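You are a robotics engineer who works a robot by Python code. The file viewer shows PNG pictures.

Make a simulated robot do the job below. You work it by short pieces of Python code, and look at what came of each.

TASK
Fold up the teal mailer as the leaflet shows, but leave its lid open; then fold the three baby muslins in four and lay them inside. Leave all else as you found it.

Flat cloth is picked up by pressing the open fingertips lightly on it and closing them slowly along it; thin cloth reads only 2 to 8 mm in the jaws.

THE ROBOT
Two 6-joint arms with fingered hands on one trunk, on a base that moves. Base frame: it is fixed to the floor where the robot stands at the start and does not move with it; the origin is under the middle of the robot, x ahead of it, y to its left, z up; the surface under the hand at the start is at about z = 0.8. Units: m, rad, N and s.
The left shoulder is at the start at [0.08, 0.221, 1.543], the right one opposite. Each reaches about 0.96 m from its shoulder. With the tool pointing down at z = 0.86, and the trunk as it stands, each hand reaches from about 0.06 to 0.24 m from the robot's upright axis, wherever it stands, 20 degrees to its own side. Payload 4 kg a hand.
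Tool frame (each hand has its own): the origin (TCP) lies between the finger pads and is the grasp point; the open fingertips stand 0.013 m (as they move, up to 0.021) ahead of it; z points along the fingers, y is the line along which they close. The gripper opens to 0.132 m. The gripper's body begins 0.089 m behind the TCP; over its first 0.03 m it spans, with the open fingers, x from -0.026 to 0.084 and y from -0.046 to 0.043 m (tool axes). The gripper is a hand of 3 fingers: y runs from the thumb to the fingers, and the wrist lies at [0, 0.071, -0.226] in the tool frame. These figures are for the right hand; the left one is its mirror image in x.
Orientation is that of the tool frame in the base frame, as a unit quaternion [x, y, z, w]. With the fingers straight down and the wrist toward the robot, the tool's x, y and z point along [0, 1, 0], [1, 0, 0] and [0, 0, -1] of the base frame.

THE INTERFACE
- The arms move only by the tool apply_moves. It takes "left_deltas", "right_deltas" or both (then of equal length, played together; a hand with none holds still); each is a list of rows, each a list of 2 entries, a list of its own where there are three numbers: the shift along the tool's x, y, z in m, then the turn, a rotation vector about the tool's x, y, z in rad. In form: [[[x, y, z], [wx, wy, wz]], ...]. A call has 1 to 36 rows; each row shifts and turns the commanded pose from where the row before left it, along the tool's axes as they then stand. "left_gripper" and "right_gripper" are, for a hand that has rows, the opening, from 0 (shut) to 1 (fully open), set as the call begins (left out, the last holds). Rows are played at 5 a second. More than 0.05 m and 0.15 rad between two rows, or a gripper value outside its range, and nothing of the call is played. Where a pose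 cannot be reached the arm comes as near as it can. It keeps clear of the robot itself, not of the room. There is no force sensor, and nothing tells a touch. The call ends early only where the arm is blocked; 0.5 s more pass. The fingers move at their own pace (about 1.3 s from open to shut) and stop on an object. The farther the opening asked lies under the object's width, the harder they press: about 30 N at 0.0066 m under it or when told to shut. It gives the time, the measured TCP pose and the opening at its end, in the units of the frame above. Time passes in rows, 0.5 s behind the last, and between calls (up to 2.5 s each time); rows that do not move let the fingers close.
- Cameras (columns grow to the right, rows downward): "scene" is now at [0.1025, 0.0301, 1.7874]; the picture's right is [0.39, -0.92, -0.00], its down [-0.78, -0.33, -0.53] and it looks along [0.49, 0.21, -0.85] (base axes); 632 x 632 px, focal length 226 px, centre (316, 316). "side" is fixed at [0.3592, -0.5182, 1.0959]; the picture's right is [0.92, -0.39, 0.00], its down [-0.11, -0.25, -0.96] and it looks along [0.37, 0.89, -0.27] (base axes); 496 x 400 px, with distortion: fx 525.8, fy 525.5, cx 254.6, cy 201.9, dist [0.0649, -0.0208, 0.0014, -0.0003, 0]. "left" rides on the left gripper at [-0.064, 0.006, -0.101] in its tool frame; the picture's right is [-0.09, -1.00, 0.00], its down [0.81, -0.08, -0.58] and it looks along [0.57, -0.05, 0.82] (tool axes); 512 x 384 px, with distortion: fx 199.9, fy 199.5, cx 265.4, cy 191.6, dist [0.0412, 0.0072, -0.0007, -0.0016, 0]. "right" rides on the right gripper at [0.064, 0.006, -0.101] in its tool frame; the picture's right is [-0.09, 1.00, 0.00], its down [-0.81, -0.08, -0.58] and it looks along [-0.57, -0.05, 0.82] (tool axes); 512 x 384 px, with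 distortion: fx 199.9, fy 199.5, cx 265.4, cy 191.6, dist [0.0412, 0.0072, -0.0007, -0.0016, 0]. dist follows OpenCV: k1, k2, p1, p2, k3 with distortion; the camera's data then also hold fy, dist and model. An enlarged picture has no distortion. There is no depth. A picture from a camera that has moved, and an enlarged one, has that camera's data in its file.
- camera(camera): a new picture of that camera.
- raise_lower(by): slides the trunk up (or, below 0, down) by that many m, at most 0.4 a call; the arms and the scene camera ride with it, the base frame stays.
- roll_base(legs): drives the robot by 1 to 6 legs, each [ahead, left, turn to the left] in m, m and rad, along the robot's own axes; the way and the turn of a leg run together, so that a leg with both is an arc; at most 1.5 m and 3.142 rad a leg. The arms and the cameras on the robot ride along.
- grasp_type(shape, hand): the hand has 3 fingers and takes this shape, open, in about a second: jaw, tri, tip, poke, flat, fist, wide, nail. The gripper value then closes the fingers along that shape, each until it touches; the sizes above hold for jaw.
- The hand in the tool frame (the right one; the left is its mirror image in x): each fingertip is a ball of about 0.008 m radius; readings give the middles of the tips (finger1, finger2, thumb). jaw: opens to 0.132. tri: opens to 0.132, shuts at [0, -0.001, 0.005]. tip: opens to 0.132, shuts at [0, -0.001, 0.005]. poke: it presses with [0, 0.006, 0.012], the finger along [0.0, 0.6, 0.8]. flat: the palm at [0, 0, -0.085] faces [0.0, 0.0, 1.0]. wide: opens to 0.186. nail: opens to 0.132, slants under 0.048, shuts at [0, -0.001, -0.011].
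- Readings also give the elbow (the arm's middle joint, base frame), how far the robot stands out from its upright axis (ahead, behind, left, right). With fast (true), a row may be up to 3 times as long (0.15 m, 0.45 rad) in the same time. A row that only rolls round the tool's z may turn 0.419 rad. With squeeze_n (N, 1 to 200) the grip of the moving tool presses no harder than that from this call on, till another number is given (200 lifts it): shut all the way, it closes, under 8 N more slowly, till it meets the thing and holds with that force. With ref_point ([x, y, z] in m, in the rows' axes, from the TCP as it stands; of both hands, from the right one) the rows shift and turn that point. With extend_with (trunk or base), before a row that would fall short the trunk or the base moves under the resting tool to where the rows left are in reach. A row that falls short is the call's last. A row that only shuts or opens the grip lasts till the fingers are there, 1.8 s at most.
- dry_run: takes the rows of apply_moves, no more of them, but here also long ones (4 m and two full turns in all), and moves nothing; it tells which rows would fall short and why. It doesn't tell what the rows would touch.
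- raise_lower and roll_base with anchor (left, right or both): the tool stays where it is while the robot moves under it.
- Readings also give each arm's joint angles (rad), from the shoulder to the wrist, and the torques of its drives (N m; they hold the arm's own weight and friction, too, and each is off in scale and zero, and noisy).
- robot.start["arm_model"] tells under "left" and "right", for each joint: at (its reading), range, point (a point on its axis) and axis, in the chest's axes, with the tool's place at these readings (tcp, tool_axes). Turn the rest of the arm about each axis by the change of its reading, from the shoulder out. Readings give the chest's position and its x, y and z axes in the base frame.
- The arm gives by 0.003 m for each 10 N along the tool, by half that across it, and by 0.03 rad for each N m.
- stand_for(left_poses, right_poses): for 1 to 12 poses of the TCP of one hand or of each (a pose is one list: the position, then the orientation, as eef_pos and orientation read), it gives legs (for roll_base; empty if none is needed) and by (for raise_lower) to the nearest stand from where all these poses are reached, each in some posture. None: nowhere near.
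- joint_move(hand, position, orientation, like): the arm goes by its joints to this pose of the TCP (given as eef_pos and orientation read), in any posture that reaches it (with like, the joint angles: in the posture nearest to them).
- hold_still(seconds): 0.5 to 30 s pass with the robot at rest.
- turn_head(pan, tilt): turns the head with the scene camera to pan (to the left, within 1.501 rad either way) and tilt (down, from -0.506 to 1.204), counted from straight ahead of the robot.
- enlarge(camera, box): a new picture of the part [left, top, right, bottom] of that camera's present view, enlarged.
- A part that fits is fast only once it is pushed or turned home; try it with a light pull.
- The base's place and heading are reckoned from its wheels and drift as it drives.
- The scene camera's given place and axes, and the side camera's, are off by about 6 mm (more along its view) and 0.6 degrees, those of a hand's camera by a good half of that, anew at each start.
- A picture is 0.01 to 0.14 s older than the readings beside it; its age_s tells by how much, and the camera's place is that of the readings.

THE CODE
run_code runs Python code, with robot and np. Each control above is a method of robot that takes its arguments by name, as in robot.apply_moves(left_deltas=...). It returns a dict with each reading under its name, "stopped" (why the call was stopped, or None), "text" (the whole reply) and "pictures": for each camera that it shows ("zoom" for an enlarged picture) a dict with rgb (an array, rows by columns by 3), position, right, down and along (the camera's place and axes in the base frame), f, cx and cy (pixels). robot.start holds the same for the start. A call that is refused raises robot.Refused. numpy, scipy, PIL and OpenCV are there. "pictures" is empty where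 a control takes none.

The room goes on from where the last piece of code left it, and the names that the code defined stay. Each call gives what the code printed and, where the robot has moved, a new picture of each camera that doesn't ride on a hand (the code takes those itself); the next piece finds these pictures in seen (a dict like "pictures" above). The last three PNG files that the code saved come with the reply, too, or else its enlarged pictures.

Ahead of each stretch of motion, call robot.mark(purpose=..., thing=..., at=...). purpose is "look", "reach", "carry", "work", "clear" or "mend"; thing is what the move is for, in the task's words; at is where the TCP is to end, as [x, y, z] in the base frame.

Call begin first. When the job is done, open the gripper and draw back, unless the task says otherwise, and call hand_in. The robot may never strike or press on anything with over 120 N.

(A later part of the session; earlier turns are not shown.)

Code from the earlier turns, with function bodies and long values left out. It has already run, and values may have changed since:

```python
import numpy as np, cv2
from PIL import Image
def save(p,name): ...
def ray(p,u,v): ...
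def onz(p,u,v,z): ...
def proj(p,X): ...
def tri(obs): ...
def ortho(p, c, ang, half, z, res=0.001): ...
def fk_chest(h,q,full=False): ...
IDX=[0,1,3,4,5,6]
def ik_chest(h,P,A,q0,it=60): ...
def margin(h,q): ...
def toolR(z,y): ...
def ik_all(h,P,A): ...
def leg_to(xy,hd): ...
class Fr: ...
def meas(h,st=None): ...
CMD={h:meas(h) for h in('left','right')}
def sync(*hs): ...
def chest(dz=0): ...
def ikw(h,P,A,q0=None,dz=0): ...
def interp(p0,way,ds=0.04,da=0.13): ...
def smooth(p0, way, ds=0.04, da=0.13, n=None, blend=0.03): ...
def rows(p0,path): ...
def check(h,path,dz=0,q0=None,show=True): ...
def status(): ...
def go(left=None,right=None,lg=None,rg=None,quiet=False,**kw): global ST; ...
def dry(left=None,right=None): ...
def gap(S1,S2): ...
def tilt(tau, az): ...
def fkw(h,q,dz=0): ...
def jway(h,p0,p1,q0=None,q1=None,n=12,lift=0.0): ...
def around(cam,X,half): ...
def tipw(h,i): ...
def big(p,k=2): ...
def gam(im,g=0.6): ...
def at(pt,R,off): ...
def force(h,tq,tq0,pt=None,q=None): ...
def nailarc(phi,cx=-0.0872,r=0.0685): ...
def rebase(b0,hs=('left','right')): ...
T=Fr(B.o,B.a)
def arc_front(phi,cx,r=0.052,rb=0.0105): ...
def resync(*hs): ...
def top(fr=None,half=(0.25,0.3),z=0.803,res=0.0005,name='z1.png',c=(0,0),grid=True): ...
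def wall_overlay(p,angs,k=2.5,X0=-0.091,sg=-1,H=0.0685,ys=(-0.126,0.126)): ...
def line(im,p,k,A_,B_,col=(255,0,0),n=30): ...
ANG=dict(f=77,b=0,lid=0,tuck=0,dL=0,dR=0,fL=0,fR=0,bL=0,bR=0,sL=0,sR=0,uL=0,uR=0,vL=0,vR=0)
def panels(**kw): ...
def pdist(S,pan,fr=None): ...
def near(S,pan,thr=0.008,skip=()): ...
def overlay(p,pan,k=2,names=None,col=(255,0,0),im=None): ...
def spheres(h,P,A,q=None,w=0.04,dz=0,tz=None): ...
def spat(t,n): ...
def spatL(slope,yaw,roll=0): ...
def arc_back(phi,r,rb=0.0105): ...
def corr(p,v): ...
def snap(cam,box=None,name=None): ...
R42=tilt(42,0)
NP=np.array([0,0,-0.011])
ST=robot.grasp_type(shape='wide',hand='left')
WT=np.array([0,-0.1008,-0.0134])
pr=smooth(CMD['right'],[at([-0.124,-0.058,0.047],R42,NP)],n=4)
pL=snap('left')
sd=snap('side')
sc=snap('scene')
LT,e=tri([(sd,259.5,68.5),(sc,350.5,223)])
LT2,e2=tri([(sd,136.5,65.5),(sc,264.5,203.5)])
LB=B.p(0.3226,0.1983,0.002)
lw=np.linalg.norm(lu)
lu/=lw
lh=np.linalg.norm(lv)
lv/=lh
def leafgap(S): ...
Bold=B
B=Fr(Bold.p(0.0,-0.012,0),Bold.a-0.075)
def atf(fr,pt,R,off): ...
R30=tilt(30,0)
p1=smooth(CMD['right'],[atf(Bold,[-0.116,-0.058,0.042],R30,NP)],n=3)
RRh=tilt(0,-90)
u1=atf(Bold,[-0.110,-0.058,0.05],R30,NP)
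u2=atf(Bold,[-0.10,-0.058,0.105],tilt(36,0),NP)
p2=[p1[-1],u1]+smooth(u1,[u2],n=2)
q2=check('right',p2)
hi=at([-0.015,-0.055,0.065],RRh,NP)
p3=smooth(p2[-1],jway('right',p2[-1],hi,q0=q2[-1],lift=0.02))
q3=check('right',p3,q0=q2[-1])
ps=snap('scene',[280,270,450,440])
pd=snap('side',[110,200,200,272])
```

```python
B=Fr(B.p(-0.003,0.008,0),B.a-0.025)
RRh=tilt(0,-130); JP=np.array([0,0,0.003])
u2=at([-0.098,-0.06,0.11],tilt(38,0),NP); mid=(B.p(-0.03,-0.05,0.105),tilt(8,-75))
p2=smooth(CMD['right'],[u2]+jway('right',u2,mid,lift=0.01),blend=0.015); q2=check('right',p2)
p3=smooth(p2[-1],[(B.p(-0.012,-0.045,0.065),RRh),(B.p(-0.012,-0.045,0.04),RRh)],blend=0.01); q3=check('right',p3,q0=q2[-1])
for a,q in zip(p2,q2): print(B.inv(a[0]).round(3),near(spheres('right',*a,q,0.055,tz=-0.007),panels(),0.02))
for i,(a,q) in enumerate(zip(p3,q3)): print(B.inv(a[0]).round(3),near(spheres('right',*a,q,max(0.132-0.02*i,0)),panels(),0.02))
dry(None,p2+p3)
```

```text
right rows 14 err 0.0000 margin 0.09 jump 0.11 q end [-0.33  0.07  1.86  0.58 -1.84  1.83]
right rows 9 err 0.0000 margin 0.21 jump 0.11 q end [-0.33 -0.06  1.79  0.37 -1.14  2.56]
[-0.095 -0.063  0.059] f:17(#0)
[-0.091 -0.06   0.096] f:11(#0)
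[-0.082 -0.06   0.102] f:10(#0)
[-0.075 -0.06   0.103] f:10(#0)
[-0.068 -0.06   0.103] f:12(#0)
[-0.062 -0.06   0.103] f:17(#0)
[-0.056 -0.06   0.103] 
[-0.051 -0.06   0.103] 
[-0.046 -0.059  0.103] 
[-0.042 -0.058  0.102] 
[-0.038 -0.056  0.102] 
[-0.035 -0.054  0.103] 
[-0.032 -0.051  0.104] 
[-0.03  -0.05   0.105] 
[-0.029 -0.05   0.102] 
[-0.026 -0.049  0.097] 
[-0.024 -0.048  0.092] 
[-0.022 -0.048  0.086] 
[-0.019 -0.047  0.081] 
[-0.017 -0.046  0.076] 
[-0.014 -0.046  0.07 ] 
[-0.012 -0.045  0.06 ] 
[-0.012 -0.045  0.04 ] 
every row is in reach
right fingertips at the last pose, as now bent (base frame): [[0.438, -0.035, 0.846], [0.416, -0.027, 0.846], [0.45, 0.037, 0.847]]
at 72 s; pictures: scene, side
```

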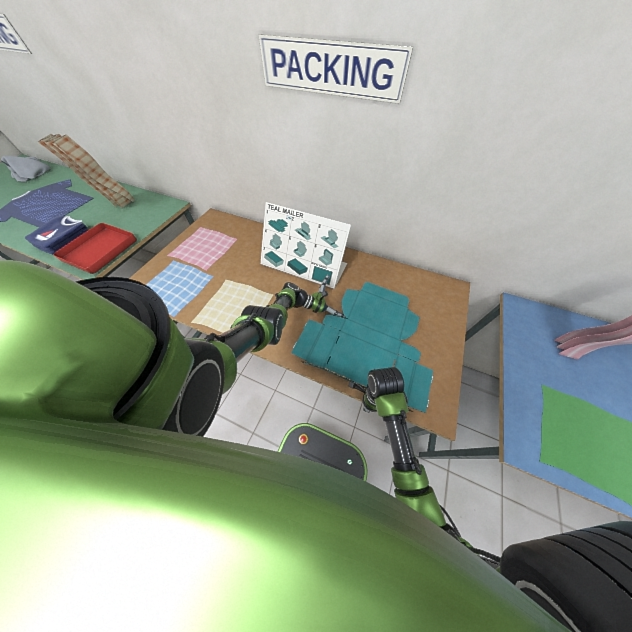

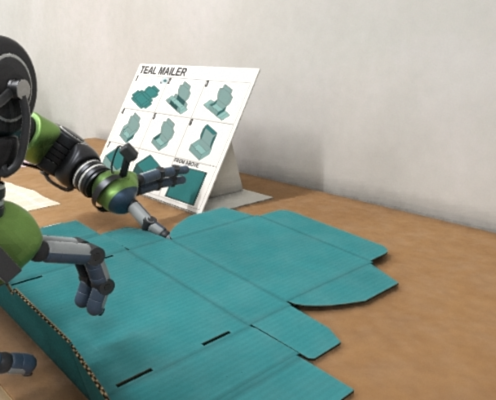

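```python
robot.mark(purpose='reach',thing='teal mailer: hold the base',at=B.p(-0.012,-0.045,0.015).tolist())
go(None,p2,quiet=True)
ST=robot.grasp_type(shape='jaw',hand='right')
go(None,p3,rg=0.0,squeeze_n=200); TQR=ST['right_joint torques']
go(None,interp(CMD['right'],[(B.p(-0.012,-0.045,0.018),RRh,2),(B.p(-0.012,-0.045,0.005),RRh,3)]))
print(force('right',ST['right_joint torques'],TQR),force('left',ST['left_joint torques'],[-0.6,18.8,0.2,5.7,0.85,-0.3,-0.3],tipw('left',2)))
ps=snap('scene',[280,270,450,440]); Image.fromarray(overlay(ps,panels(b=15),2)).save('z2.png')
pd=snap('side',[110,200,200,272]); Image.fromarray(gam(big(pd,1.5),0.8)).save('z3.png')
top(half=(0.2,0.3));
```

```text
left tcp [0.2379 0.193  0.0394] off mm [ 0.5  0.2 -0.6] rot [-0.003 -0.003 -0.001] w 0.186
   tips [[0.2918, 0.269, 0.0866], [0.2912, 0.28, 0.065], [0.1629, 0.1281, 0.0111]] tool [[-0.0117, 0.1029, -0.0133], [0.0125, 0.1035, -0.0133], [0.0004, -0.1021, -0.015]]
   q [0.271, 0.616, 0.0, 0.414, 1.159, -1.388, -0.574] tq [-0.4, 18.92, -0.15, 5.7, 0.93, -0.57, -0.34]
right tcp [-0.0127 -0.0447  0.04  ] off mm [-0.7  0.3 -0. ] rot [ 0.  0. -0.] w 0.0685
   tips [[-0.0299, -0.0839, 0.0352], [-0.0512, -0.0715, 0.0351], [0.0149, -0.0126, 0.0355]] tool [[0.0121, 0.0411, 0.0048], [-0.0122, 0.0453, 0.0049], [0.0005, -0.0423, 0.0045]]
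   q [-0.335, -0.072, 0.0, 1.812, 0.367, -1.136, 2.56] tq [-0.5, 8.7, -1.36, 7.28, 0.24, 0.62, -0.15]
t 79.1 stopped None chest [-0.0083, -0.1179, 1.4231] [-0.0132, -0.1245, 0.369]
left tcp [0.2366 0.193  0.04  ] off mm [-0.8  0.1 -0. ] rot [ 0.003 -0.013  0.   ] w 0.186
   tips [[0.2899, 0.2688, 0.0882], [0.2895, 0.2798, 0.0667], [0.1611, 0.1271, 0.0102]] tool [[-0.0117, 0.1029, -0.0133], [0.0125, 0.1035, -0.0133], [0.0002, -0.1035, -0.015]]
   q [0.269, 0.62, 0.0, 0.405, 1.157, -1.377, -0.586] tq [-1.01, 21.46, 0.29, 6.39, 1.57, -1.14, -0.34]
right tcp [-0.0105 -0.043   0.0178] off mm [ 1.5  2.  12.8] rot [ 0.    -0.007  0.002] w 0.0412
   tips [[-0.0199, -0.0733, 0.0121], [-0.0407, -0.0606, 0.0127], [0.0081, -0.0227, 0.0137]] tool [[0.0122, 0.0293, 0.0056], [-0.0119, 0.0329, 0.0049], [0.0012, -0.0275, 0.0042]]
   q [-0.335, -0.065, 0.0, 1.735, 0.379, -1.068, 2.531] tq [-0.44, -0.87, -1.27, -3.58, -0.91, -0.27, -0.37]
t 80.8 stopped None chest [-0.0114, -0.1188, 1.4233] [-0.0133, -0.1245, 0.369]
[  3.8676   1.04   -28.8247] [-0.995  -0.2801  4.7345]
at 81 s; pictures: scene, side, z2.png, z3.png, z1.png
```

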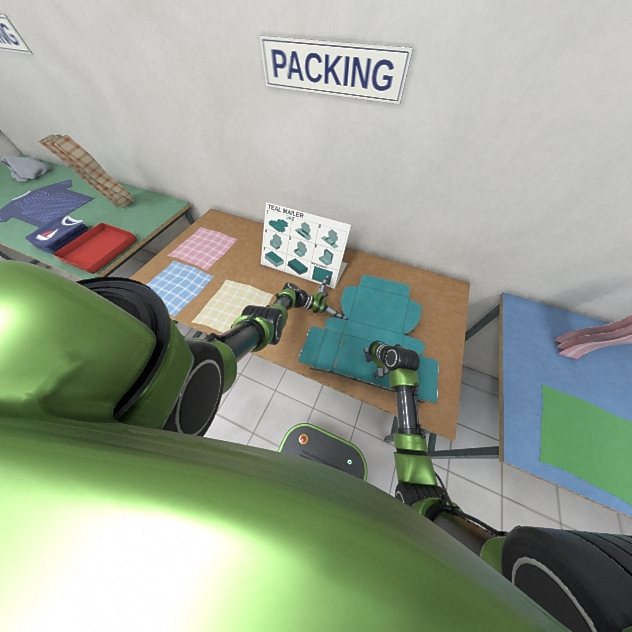

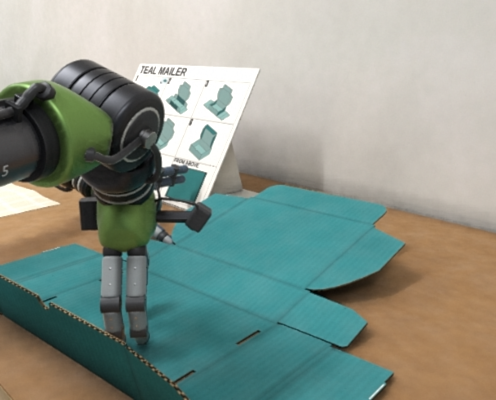

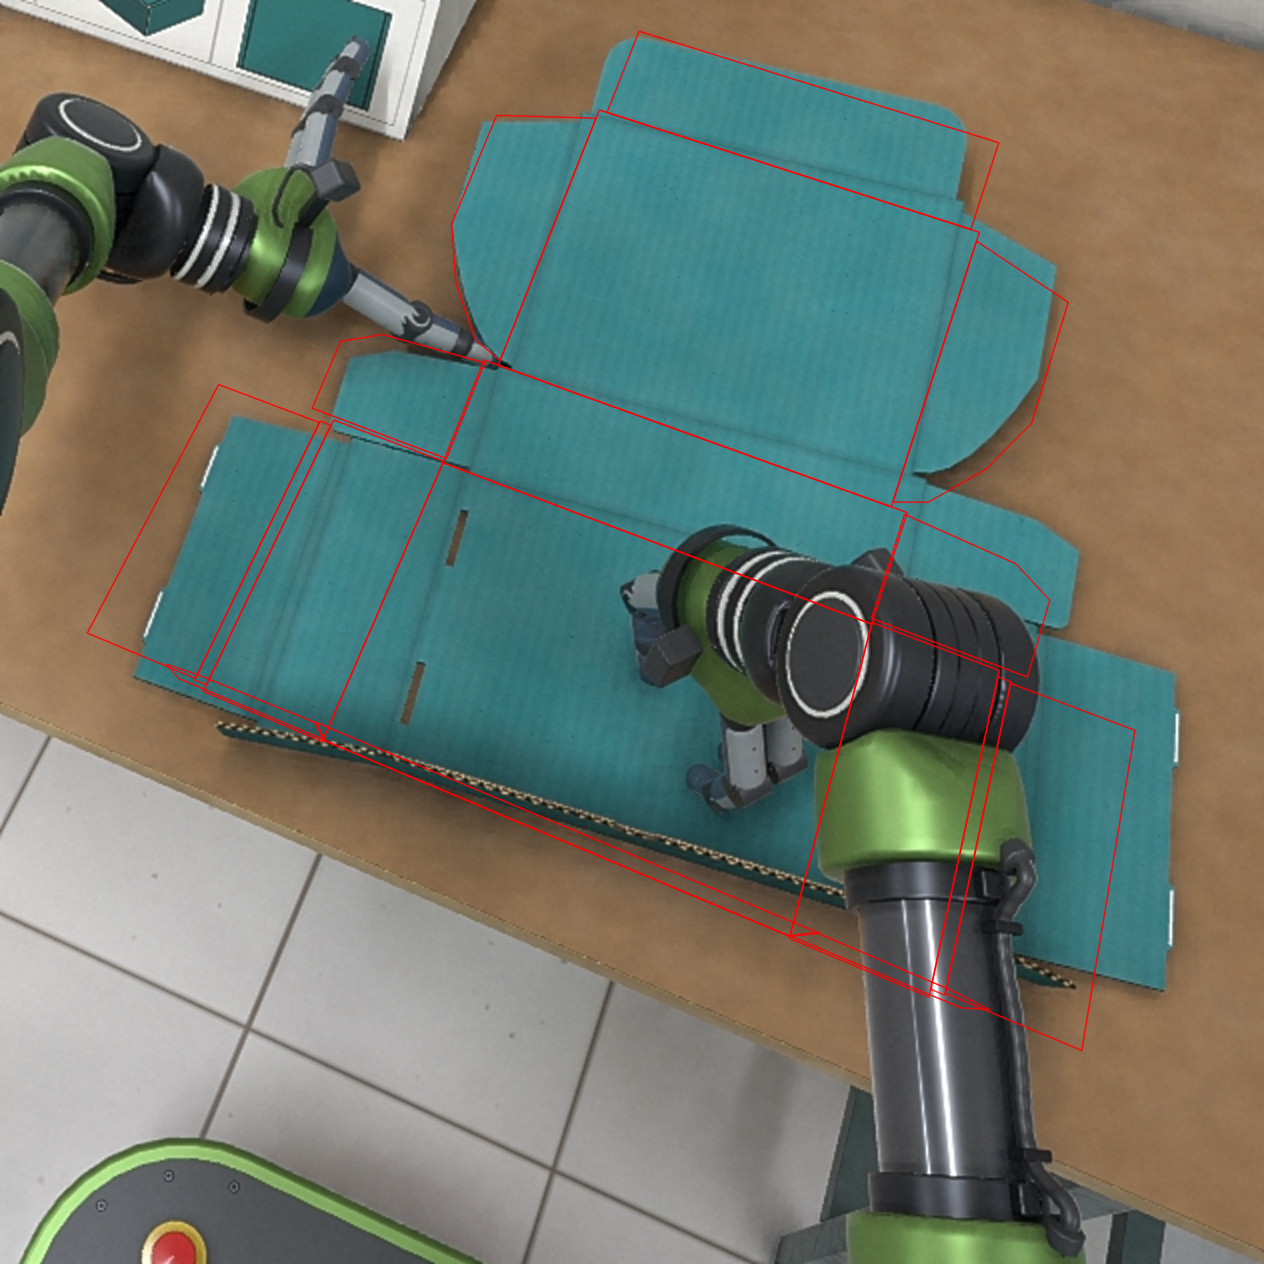

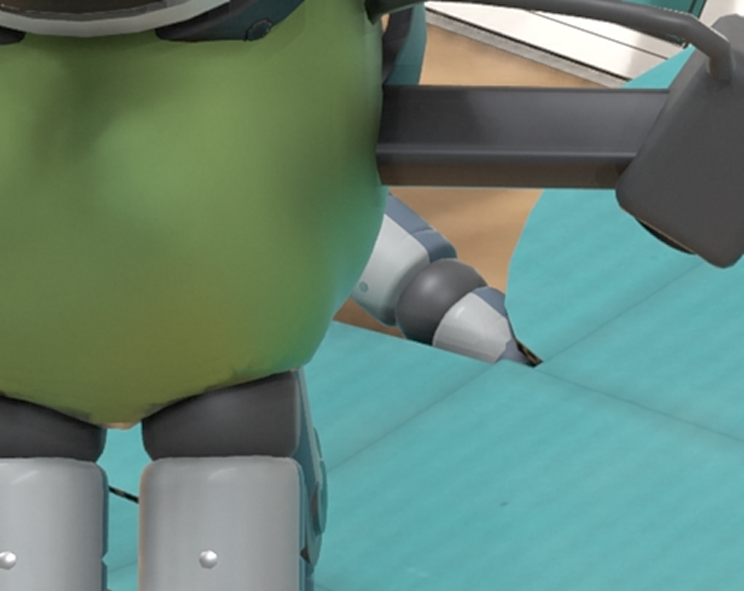

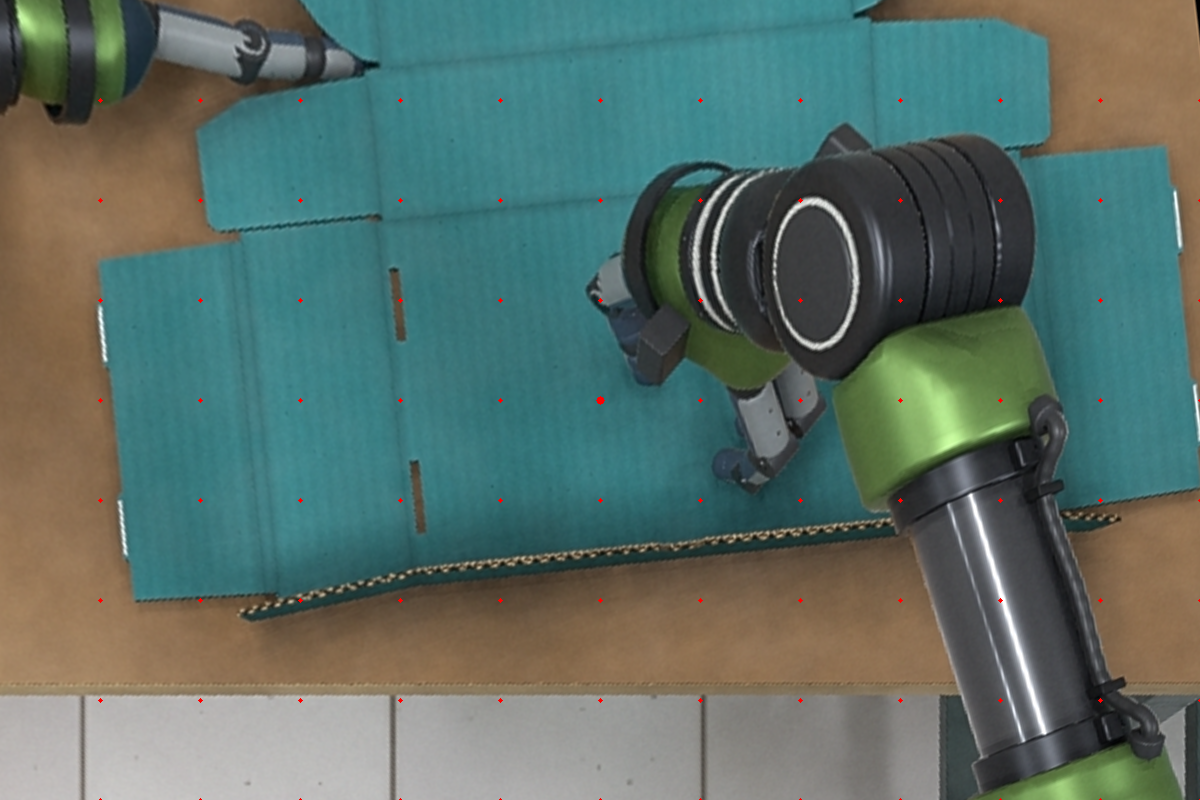

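```python
Bp=B; B=Fr(B.p(0.010,-0.0258,0),B.a+0.1065); ANG.update(fL=-8,fR=-8)
print(B.inv(tipw('left',2)),B.inv(meas('right')[0]))
def keyL(phi,r,Y,slope,yaw,roll=0):
    x,z=arc_back(phi,r); return at([x,Y,z],spatL(slope,yaw,roll),WT)
K1=[(22,0.077,0.133,22,3,3),(31,0.077,0.127,17,2,6),(41,0.077,0.119,12,1,9),(52,0.076,0.111,9,-1,12),(63,0.074,0.105,9,-3,15),(74,0.071,0.101,12,-5,18),(85,0.067,0.099,16,-6,20)]
K2=[(96,0.063,0.098,20,-6,20),(107,0.061,0.097,22,-4,20),(118,0.059,0.096,23,-2,20),(127,0.058,0.095,24,0,20),(136,0.058,0.095,25,0,20)]
for dz in (0,-0.05):
  q=ST['left_joint angles']; print('dz',dz)
  for k in K1+K2:
    P,A=keyL(*k); q,e=ikw('left',P,A,q,dz); S=spheres('left',P,A,q,0.186,dz)
    print(k[0],q[IDX].round(2),round(e,4),'leaf %.3f'%leafgap(S),near(S,panels(b=k[0],lid=max(0,(k[0]-70)*0.12)),0.004))
```

```text
[0.1665 0.136  0.0102] [-0.0222 -0.015   0.0178]
dz 0
22 [ 0.28  0.68  0.25  1.23 -1.39 -0.71] 0.009 leaf 0.040 bL:-0(#3) dL:-2(#1)
31 [ 0.28  0.58  0.43  1.27 -1.49 -0.68] 0.0152 leaf 0.044 bL:-0(#3) dL:-3(#1)
41 [ 0.28  0.57  0.43  1.34 -1.55 -0.74] 0.0224 leaf 0.051 b:1(#1) bL:-0(#4) lid:1(#0) dL:-5(#2)
52 [ 0.27  0.57  0.43  1.37 -1.6  -0.79] 0.025 leaf 0.060 b:0(#2) bL:-1(#4) lid:-2(#1) dL:-5(#2)
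63 [ 0.26  0.57  0.43  1.36 -1.62 -0.84] 0.0181 leaf 0.074 b:-1(#2) bL:-1(#4) lid:-2(#1) dL:-6(#3)
74 [ 0.25  0.67  0.25  1.31 -1.6  -0.97] 0.0 leaf 0.092 b:-2(#2) bL:-1(#3) lid:-3(#2) dL:-5(#3)
85 [ 0.24  0.47  0.69  1.26 -1.63 -0.77] 0.0 leaf 0.110 b:-2(#2) bL:-1(#3) lid:-3(#2) dL:-4(#4)
96 [ 0.23  0.37  0.89  1.2  -1.63 -0.66] 0.0 leaf 0.123 b:-2(#3) bL:-1(#3) lid:-2(#2) dL:-3(#4)
107 [ 0.23  0.29  1.04  1.19 -1.61 -0.6 ] 0.0 leaf 0.138 b:-1(#2) bL:-1(#3) lid:-1(#2) dL:-1(#4)
118 [ 0.23  0.22  1.13  1.18 -1.58 -0.57] 0.0 leaf 0.150 b:-0(#2) bL:0(#3) lid:-0(#2) dL:0(#3)
127 [ 0.23  0.17  1.2   1.17 -1.55 -0.55] 0.0 leaf 0.160 b:0(#0) bL:1(#3) lid:1(#2) dL:2(#3)
136 [ 0.23  0.15  1.23  1.15 -1.55 -0.54] 0.0 leaf 0.165 b:0(#0) bL:3(#3) lid:2(#2) dL:4(#2)
dz -0.05
22 [ 0.28  0.48  0.78  1.19 -1.51 -0.4 ] 0.0 leaf 0.040 bL:-0(#3) dL:-2(#1)
31 [ 0.28  0.51  0.69  1.27 -1.54 -0.5 ] 0.0 leaf 0.044 bL:-0(#3) dL:-3(#1)
41 [ 0.28  0.54  0.61  1.35 -1.58 -0.6 ] 0.0 leaf 0.051 b:1(#1) bL:-0(#4) lid:1(#0) dL:-5(#2)
52 [ 0.27  0.54  0.58  1.39 -1.62 -0.67] 0.0 leaf 0.060 b:0(#2) bL:-1(#4) lid:-2(#1) dL:-5(#2)
63 [ 0.26  0.5   0.68  1.38 -1.66 -0.67] 0.0 leaf 0.074 b:-1(#2) bL:-1(#4) lid:-2(#1) dL:-6(#3)
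74 [ 0.25  0.44  0.83  1.34 -1.68 -0.63] 0.0 leaf 0.092 b:-2(#2) bL:-1(#3) lid:-3(#2) dL:-5(#3)
85 [ 0.24  0.38  0.99  1.28 -1.7  -0.57] 0.0 leaf 0.110 b:-2(#2) bL:-1(#3) lid:-3(#2) dL:-4(#4)
96 [ 0.23  0.32  1.13  1.22 -1.7  -0.49] 0.0 leaf 0.123 b:-2(#3) bL:-1(#3) lid:-2(#2) dL:-3(#4)
107 [ 0.23  0.25  1.25  1.2  -1.67 -0.44] 0.0 leaf 0.138 b:-1(#2) bL:-1(#3) lid:-1(#2) dL:-1(#4)
118 [ 0.23  0.19  1.33  1.18 -1.65 -0.42] 0.0 leaf 0.150 b:-0(#2) bL:0(#3) lid:-0(#2) dL:0(#3)
127 [ 0.23  0.14  1.4   1.17 -1.62 -0.4 ] 0.0 leaf 0.160 b:0(#0) bL:1(#3) lid:1(#2) dL:2(#3)
136 [ 0.23  0.12  1.42  1.15 -1.61 -0.4 ] 0.0 leaf 0.165 b:0(#0) bL:3(#3) lid:2(#2) dL:4(#2)
at 81 s; pictures: none, as the robot has not moved
```

```python
robot.mark(purpose='work',thing='teal mailer: back wall',at=keyL(*K1[-1])[0].tolist())
ST=robot.raise_lower(by=-0.05,anchor='both'); status()
print(force('right',ST['right_joint torques'],TQR),force('left',ST['left_joint torques'],[-0.6,18.8,0.2,6.7,0.85,-0.3,-0.3],tipw('left',2)))
ps=snap('scene',[280,260,450,430]); Image.fromarray(overlay(ps,panels(b=14,lid=-5),2)).save('z2.png')
```

```text
left tcp [0.2492 0.1931 0.0403] off mm [-0.2 -0.2  0.3] rot [ 0.003 -0.013 -0.001] w 0.1851
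   tips [[0.3103, 0.2626, 0.0886], [0.3111, 0.2737, 0.0671], [0.1693, 0.1361, 0.0106]] tool [[-0.0117, 0.1029, -0.0133], [0.0125, 0.1035, -0.0133], [0.0003, -0.1016, -0.0136]]
   q [0.269, 0.456, 0.0, 0.862, 1.121, -1.503, -0.318] tq [-2.22, 17.87, 0.25, 6.73, 1.81, -1.18, -0.41]
right tcp [-0.0241 -0.0169  0.0123] off mm [-0.2 -0.2  7.3] rot [-0.002 -0.006 -0.   ] w 0.009
   tips [[-0.0196, -0.0287, 0.0124], [-0.0372, -0.0133, 0.0127], [-0.0266, -0.0194, 0.0164]] tool [[0.0116, 0.005, -0.0001], [-0.0117, 0.0069, -0.0005], [0.0001, 0.0035, -0.0041]]
   q [-0.333, -0.065, 0.0, 1.869, 0.354, -1.194, 2.583] tq [-2.05, 5.37, -1.43, 1.45, 0.62, 0.77, 0.06]
t 82.4 stopped None chest [-0.0098, -0.1189, 1.3727] [-0.0132, -0.1245, 0.369]
[  4.2843   5.6231 -16.4898] [-2.4083 -2.7594  2.7059]
at 82 s; pictures: scene, side, z2.png
```

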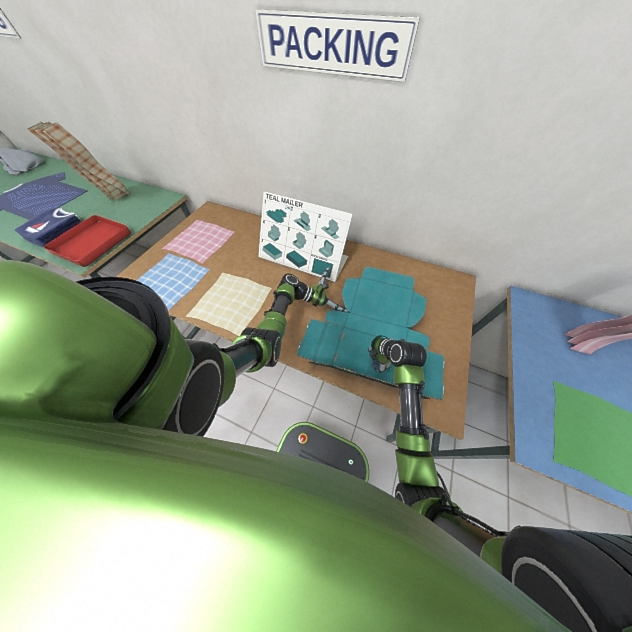

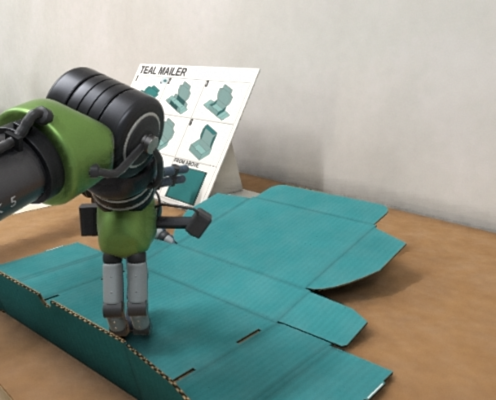

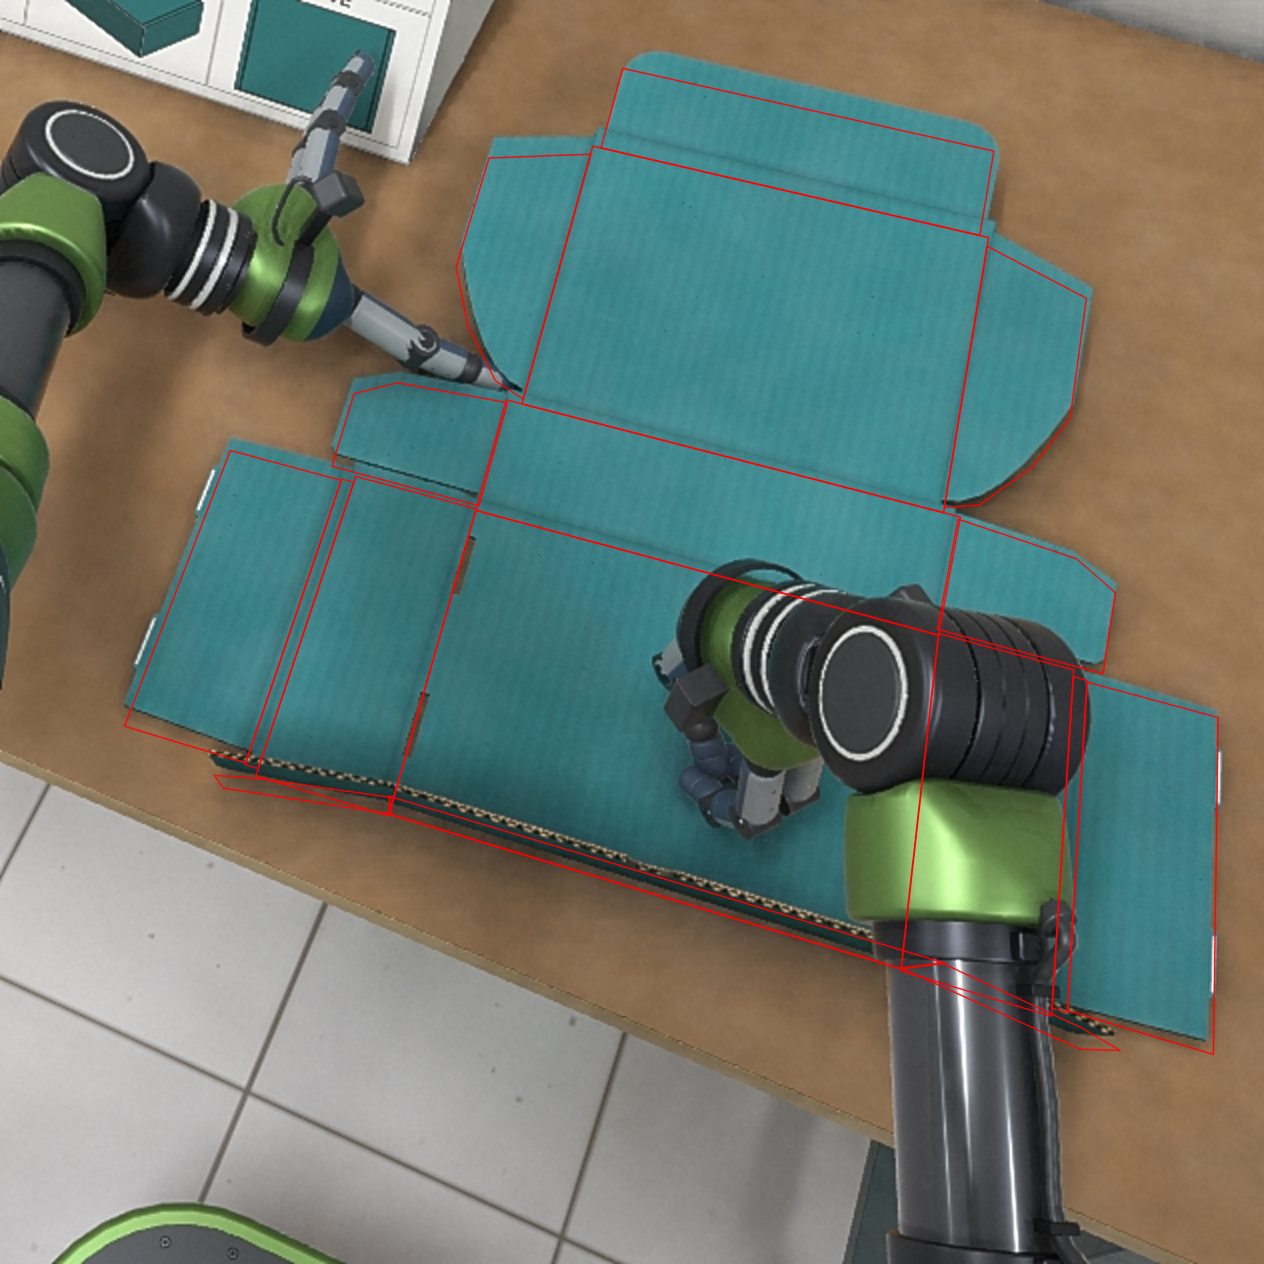

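```python
B=Fr(B.p(0.0035,0.002,0),B.a-0.008)
pl=interp(CMD['left'],[keyL(*k) for k in K1[:4]],ds=0.01,da=0.07); check('left',pl)
P,A=CMD['right']; pr=[(P-[0,0,0.002],A)]
go(pl,pr)
print(force('right',ST['right_joint torques'],TQR),force('left',ST['left_joint torques'],[-0.6,19.3,0.2,6.5,0.85,-0.3,-0.3],tipw('left',2)))
ps=snap('scene',[280,260,450,430]); Image.fromarray(overlay(ps,panels(b=52,lid=-3),2)).save('z2.png')
snap('left',None,'z1.png');
```

```text
left rows 8 err 0.0000 margin 0.38 jump 0.08 q end [ 0.27  0.58  0.52  1.38 -1.63 -0.7 ]
left tcp [0.2284 0.1672 0.0829] off mm [1.  0.9 2.1] rot [-0.003 -0.014 -0.001] w 0.186
   tips [[0.2907, 0.2421, 0.1206], [0.2964, 0.246, 0.0974], [0.1415, 0.1107, 0.0535]] tool [[-0.0117, 0.1029, -0.0133], [0.0125, 0.1035, -0.0133], [0.001, -0.1065, -0.0165]]
   q [0.274, 0.555, 0.0, 0.576, 1.384, -1.632, -0.684] tq [-3.5, 15.84, 0.14, 5.08, 0.63, -1.79, -0.32]
right tcp [-0.0264 -0.019   0.0132] off mm [ 0.8  0.  10.2] rot [ 0.003 -0.01   0.002] w 0.0
   tips [[-0.0187, -0.0281, 0.0125], [-0.0368, -0.0122, 0.0123], [-0.0287, -0.0211, 0.0144]] tool [[0.0119, 0.0009, 0.0007], [-0.0121, 0.0027, 0.0008], [0.0, 0.0031, -0.0012]]
   q [-0.332, -0.065, 0.0, 1.869, 0.36, -1.192, 2.58] tq [-2.23, 1.25, -1.65, -1.41, 0.39, -0.07, 0.1]
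t 85.6 stopped None chest [-0.0101, -0.1188, 1.3727] [-0.0132, -0.1245, 0.369]
[  2.252    5.1102 -22.842 ] [-5.4956 -3.9072  0.5673]
at 86 s; pictures: scene, side, z2.png, z1.png
```

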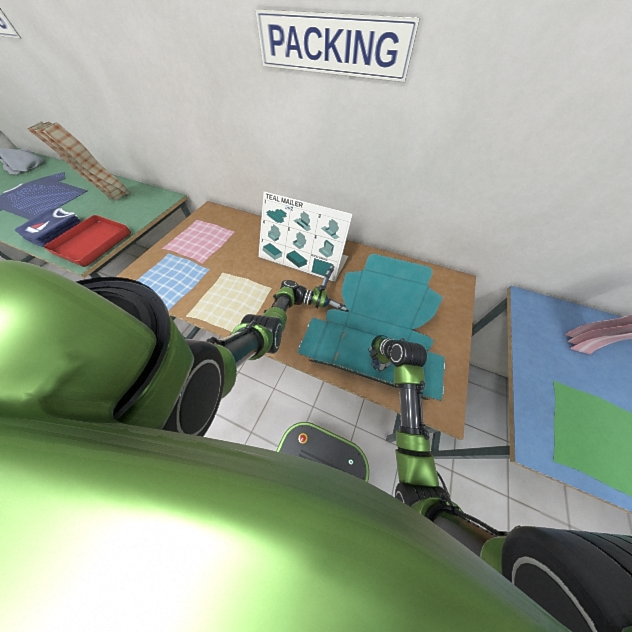

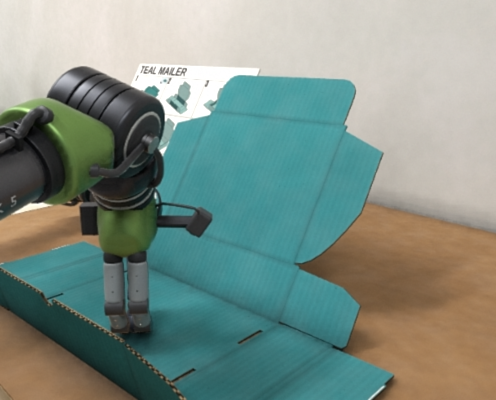

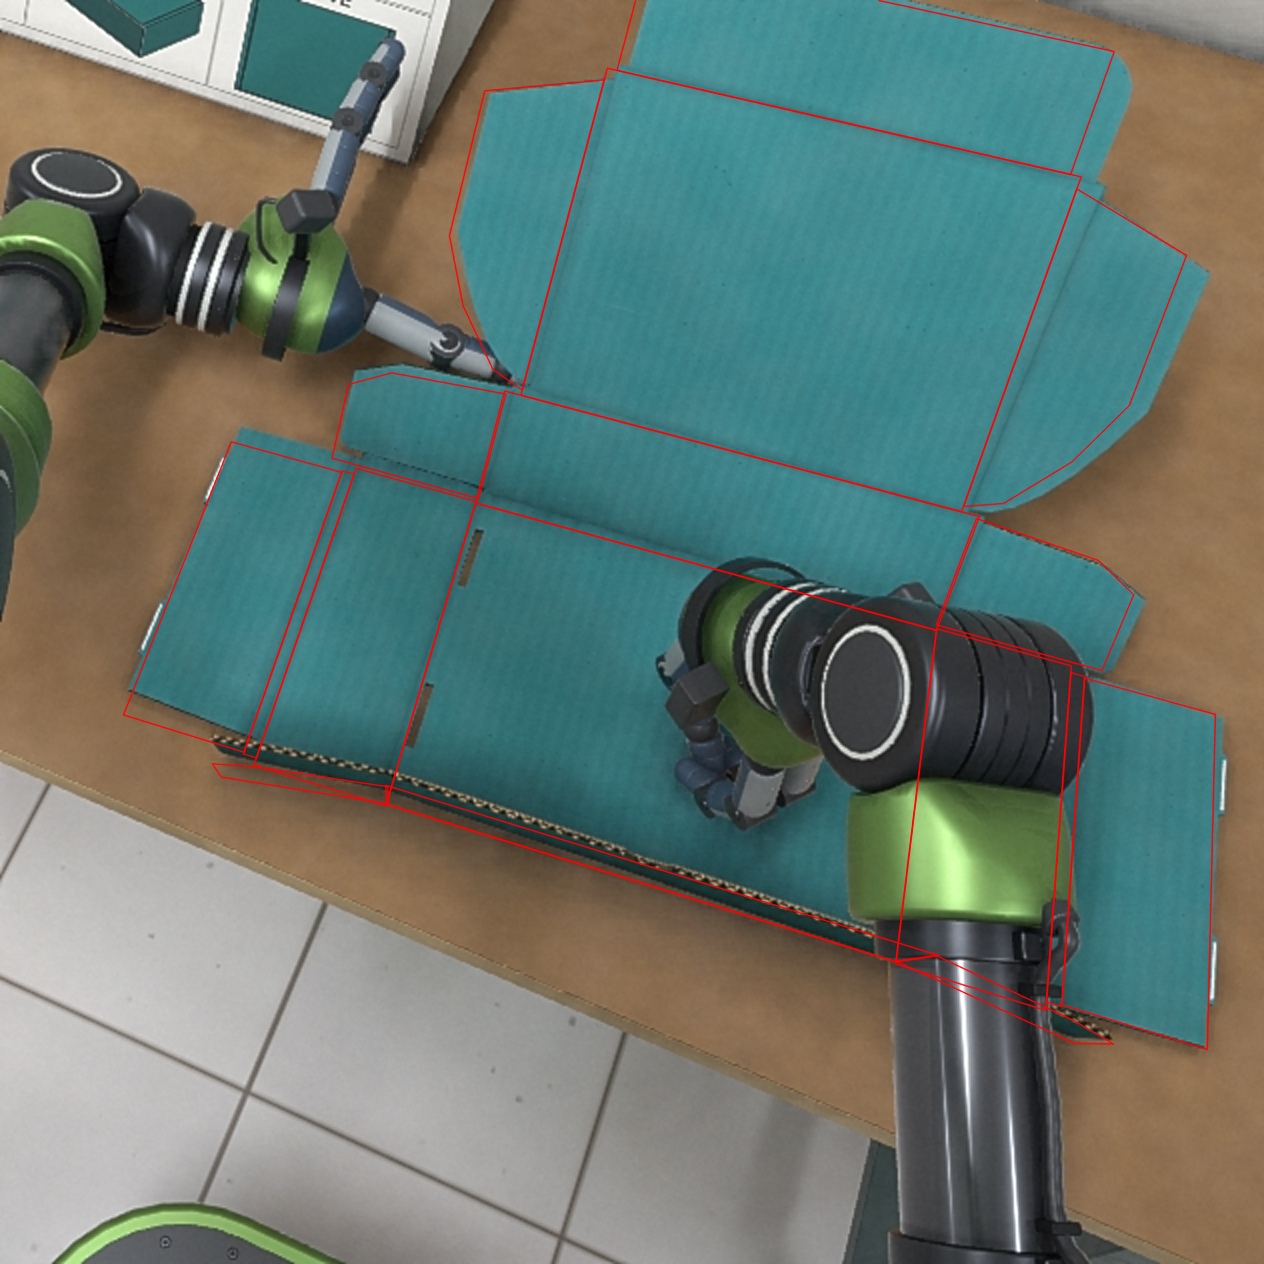

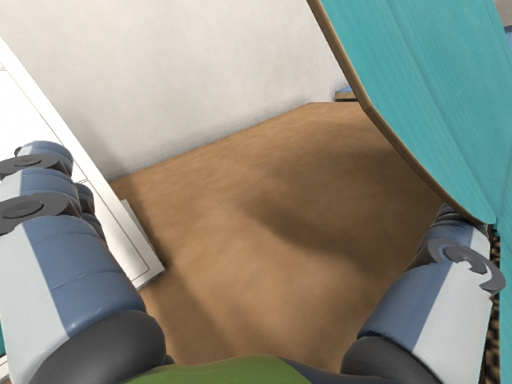

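```python
B=Fr(B.p(0.0035,-0.003,0),B.a-0.016); ANG.update(fL=-4,fR=-4)
c=B.inv(CMD['right'][0]); RRh=CMD['right'][1]; print(c,B.inv(tipw('left',2)))
for X,Y in((-0.03,-0.016),(-0.042,-0.016),(-0.042,-0.12),(-0.03,-0.235)):
    P=B.p(X,Y,0.013); q,e=ikw('right',P,RRh); S=spheres('right',P,RRh,q,0.0)
    print(X,Y,q[IDX].round(2),[(b,near(S,panels(b=b,lid=3),0.02,skip=('base','sR','uR','vR'))) for b in (107,113,120,138)])
```

```text
[-0.0305 -0.0165  0.003 ] [0.1361 0.1159 0.0535]
-0.03 -0.016 [-0.33 -0.05  1.85  0.36 -1.2   2.58] [(107, 'lid:12(#36) table:-0(#0)'), (113, 'lid:-3(#36) tuck:-8(#35) table:-0(#0)'), (120, 'lid:-20(#34) dR:14(#35) tuck:-44(#35) table:-0(#0)'), (138, 'lid:-22(#31) tuck:-15(#39) table:-0(#0)')]
-0.042 -0.016 [-0.34 -0.08  1.88  0.35 -1.2   2.59] [(107, 'f:10(#25) table:-0(#0)'), (113, 'f:10(#25) lid:8(#36) tuck:2(#35) table:-0(#0)'), (120, 'f:10(#25) lid:-10(#36) tuck:-34(#35) table:-0(#0)'), (138, 'f:10(#25) lid:-30(#31) tuck:-18(#39) table:-0(#0)')]
-0.042 -0.12 [-0.04 -0.11  1.92  0.51 -1.32  2.31] [(107, 'f:14(#25) fR:11(#25) table:-0(#0)'), (113, 'f:14(#25) fR:11(#25) dR:8(#36) table:-0(#0)'), (120, 'f:14(#25) fR:11(#25) lid:1(#32) dR:-10(#36) tuck:3(#35) table:-0(#0)'), (138, 'f:14(#25) fR:11(#25) lid:-19(#31) dR:-30(#31) tuck:13(#39) table:-0(#0)')]
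-0.03 -0.235 [ 0.27 -0.02  1.82  0.62 -1.48  2.05] [(107, ' table:-0(#0)'), (113, ' table:-0(#0)'), (120, ' table:-0(#0)'), (138, ' table:-0(#0)')]
at 86 s; pictures: none, as the robot has not moved
```

```python
K=[(62,0.074,0.112,9,-3,15),(73,0.071,0.107,12,-5,18),(84,0.067,0.103,16,-6,20),(95,0.063,0.10,20,-6,20),(105,0.060,0.098,22,-4,20)]
pl=interp(CMD['left'],[keyL(*k) for k in K],ds=0.012,da=0.08); check('left',pl)
robot.mark(purpose='work',thing='teal mailer: back wall',at=pl[-1][0].tolist())
go(pl,None)
print(force('right',ST['right_joint torques'],TQR),force('left',ST['left_joint torques'],[-0.6,15,0.2,7,0.85,-0.3,-0.3],tipw('left',2)))
ps=snap('scene',[270,260,470,460]); Image.fromarray(overlay(ps,panels(b=105,lid=0),2)).save('z2.png')
Image.fromarray(overlay(snap('side'),panels(b=105),2)).save('z1.png')
```

```text
left rows 10 err 0.0000 margin 0.30 jump 0.12 q end [ 0.22  0.3   1.18  1.19 -1.68 -0.47]
left tcp [0.1673 0.1391 0.11  ] off mm [0.3 0.1 2.7] rot [-0.005 -0.006 -0.   ] w 0.186
   tips [[0.2299, 0.1986, 0.1687], [0.2382, 0.2069, 0.1475], [0.0906, 0.0966, 0.0657]] tool [[-0.0117, 0.1029, -0.0133], [0.0125, 0.1035, -0.0133], [0.0, -0.0977, -0.0097]]
   q [0.223, 0.286, 0.0, 1.208, 1.199, -1.682, -0.459] tq [-2.2, 13.17, 0.04, 6.97, 0.84, -0.74, -0.38]
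right tcp [-0.0298 -0.0164  0.0132] off mm [ 0.7  0.1 10.2] rot [ 0.003 -0.01   0.002] w 0.0
   tips [[-0.0219, -0.0254, 0.0125], [-0.0403, -0.0098, 0.0123], [-0.032, -0.0186, 0.0144]] tool [[0.0119, 0.0009, 0.0007], [-0.0121, 0.0027, 0.0008], [0.0, 0.0031, -0.0012]]
   q [-0.332, -0.063, 0.0, 1.868, 0.36, -1.192, 2.58] tq [-2.12, 1.68, -1.28, -1.37, 0.28, -0.24, 0.13]
t 88.5 stopped None chest [-0.0109, -0.1195, 1.3727] [-0.0133, -0.1245, 0.369]
[  1.6933   4.5889 -22.1082] [-1.6172 -2.5837 -0.5799]
at 90 s; pictures: scene, side, z2.png, z1.png
```

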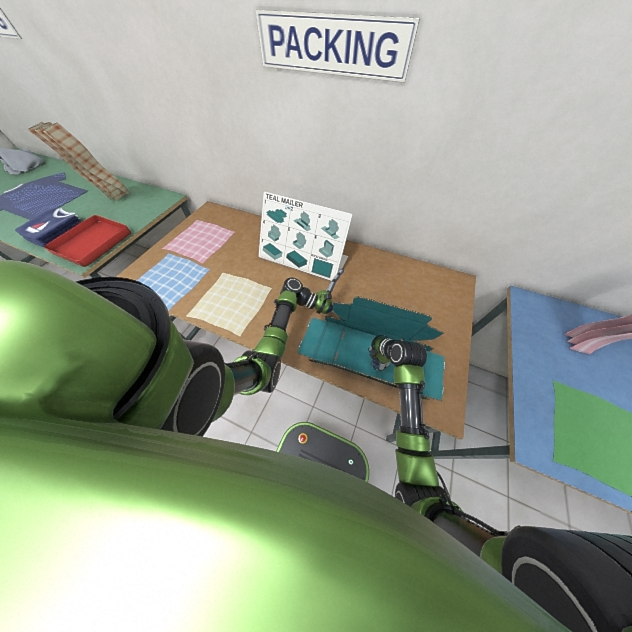

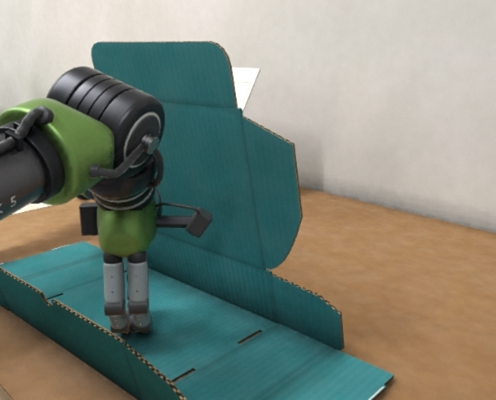

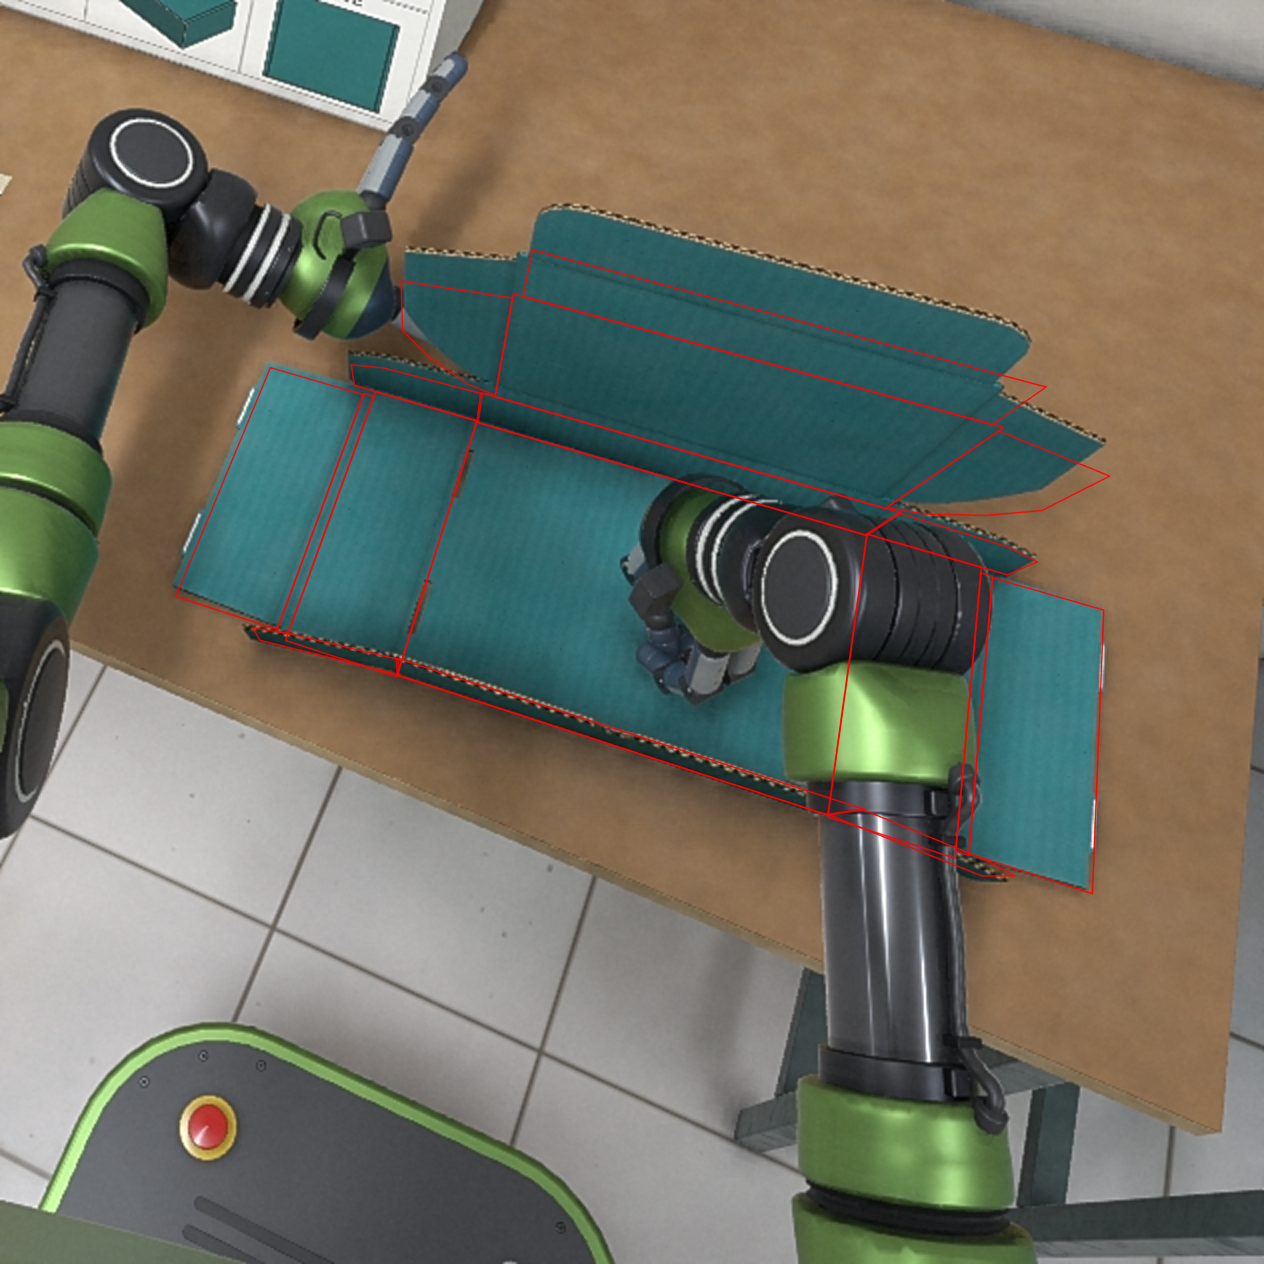

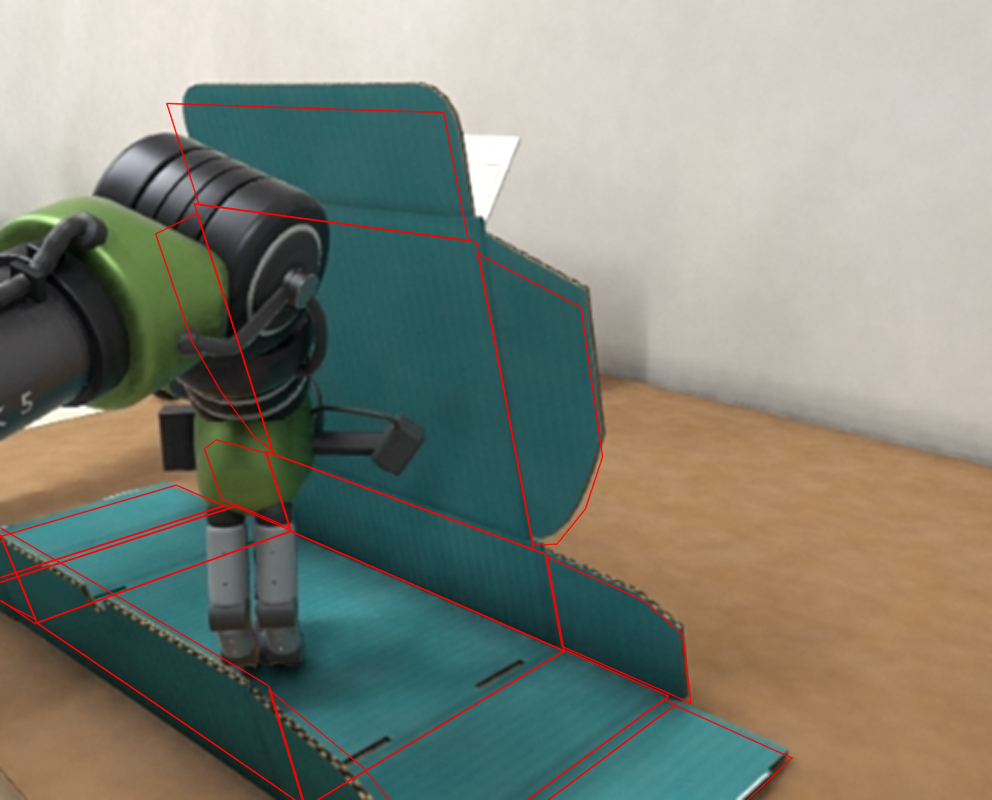

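```python
pl=interp(CMD['left'],[(*keyL(114,0.056,0.098,22,-4,10),3)])
pr=[(B.p(-0.031,-0.017,0.005),RRh),(B.p(-0.034,-0.02,0.008),RRh),(B.p(-0.036,-0.028,0.0095),RRh)]
pr+=smooth(pr[-1],[(B.p(-0.034,-0.15,0.0095),RRh),(B.p(-0.02,-0.232,0.0095),RRh)],ds=0.03)
pr+=[(B.p(-0.02,-0.232,0.006),RRh),(B.p(-0.02,-0.232,0.004),RRh)]
check('left',pl); check('right',pr)
robot.mark(purpose='work',thing='teal mailer: back wall, hold moves to the side flap',at=pr[-1][0].tolist())
go(pl,pr)
print(force('left',ST['left_joint torques'],[-0.6,14.5,0.2,7,0.85,-0.3,-0.3],tipw('left',2)))
ps=snap('scene',[270,260,470,460]); Image.fromarray(overlay(ps,panels(b=110,lid=0),2)).save('z2.png')
```

```text
left rows 3 err 0.0000 margin 0.33 jump 0.06 q end [ 0.22  0.27  1.21  1.18 -1.68 -0.3 ]
right rows 13 err 0.0000 margin 0.43 jump 0.08 q end [ 0.26 -0.    1.77  0.62 -1.45  2.05]
left tcp [0.1623 0.144  0.0896] off mm [-0.2  0.3 -0.2] rot [-0.007 -0.004 -0.001] w 0.1838
   tips [[0.2296, 0.207, 0.1386], [0.234, 0.2159, 0.1166], [0.0783, 0.0968, 0.0569]] tool [[-0.0117, 0.1029, -0.0133], [0.0125, 0.1035, -0.0133], [-0.0005, -0.101, -0.0121]]
   q [0.222, 0.262, 0.0, 1.227, 1.19, -1.677, -0.297] tq [-1.27, 14.83, 0.11, 6.39, 0.97, 0.01, -0.37]
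right tcp [-0.0201 -0.2292  0.013 ] off mm [-0.1  2.8  9. ] rot [ 0.003 -0.007  0.002] w 0.0
   tips [[-0.0103, -0.2376, 0.0128], [-0.0298, -0.2214, 0.0126], [-0.0223, -0.2314, 0.0142]] tool [[0.0129, -0.0009, 0.0002], [-0.0124, 0.0012, 0.0004], [0.0, 0.0031, -0.0012]]
   q [0.262, -0.01, 0.0, 1.81, 0.628, -1.47, 2.056] tq [1.43, 4.97, -1.36, 0.62, -2.07, 0.81, -0.8]
t 93.2 stopped None chest [-0.0119, -0.118, 1.3727] [-0.0133, -0.1245, 0.369]
[ 1.2306 -2.1658 -0.8961]
at 93 s; pictures: scene, side, z2.png
```

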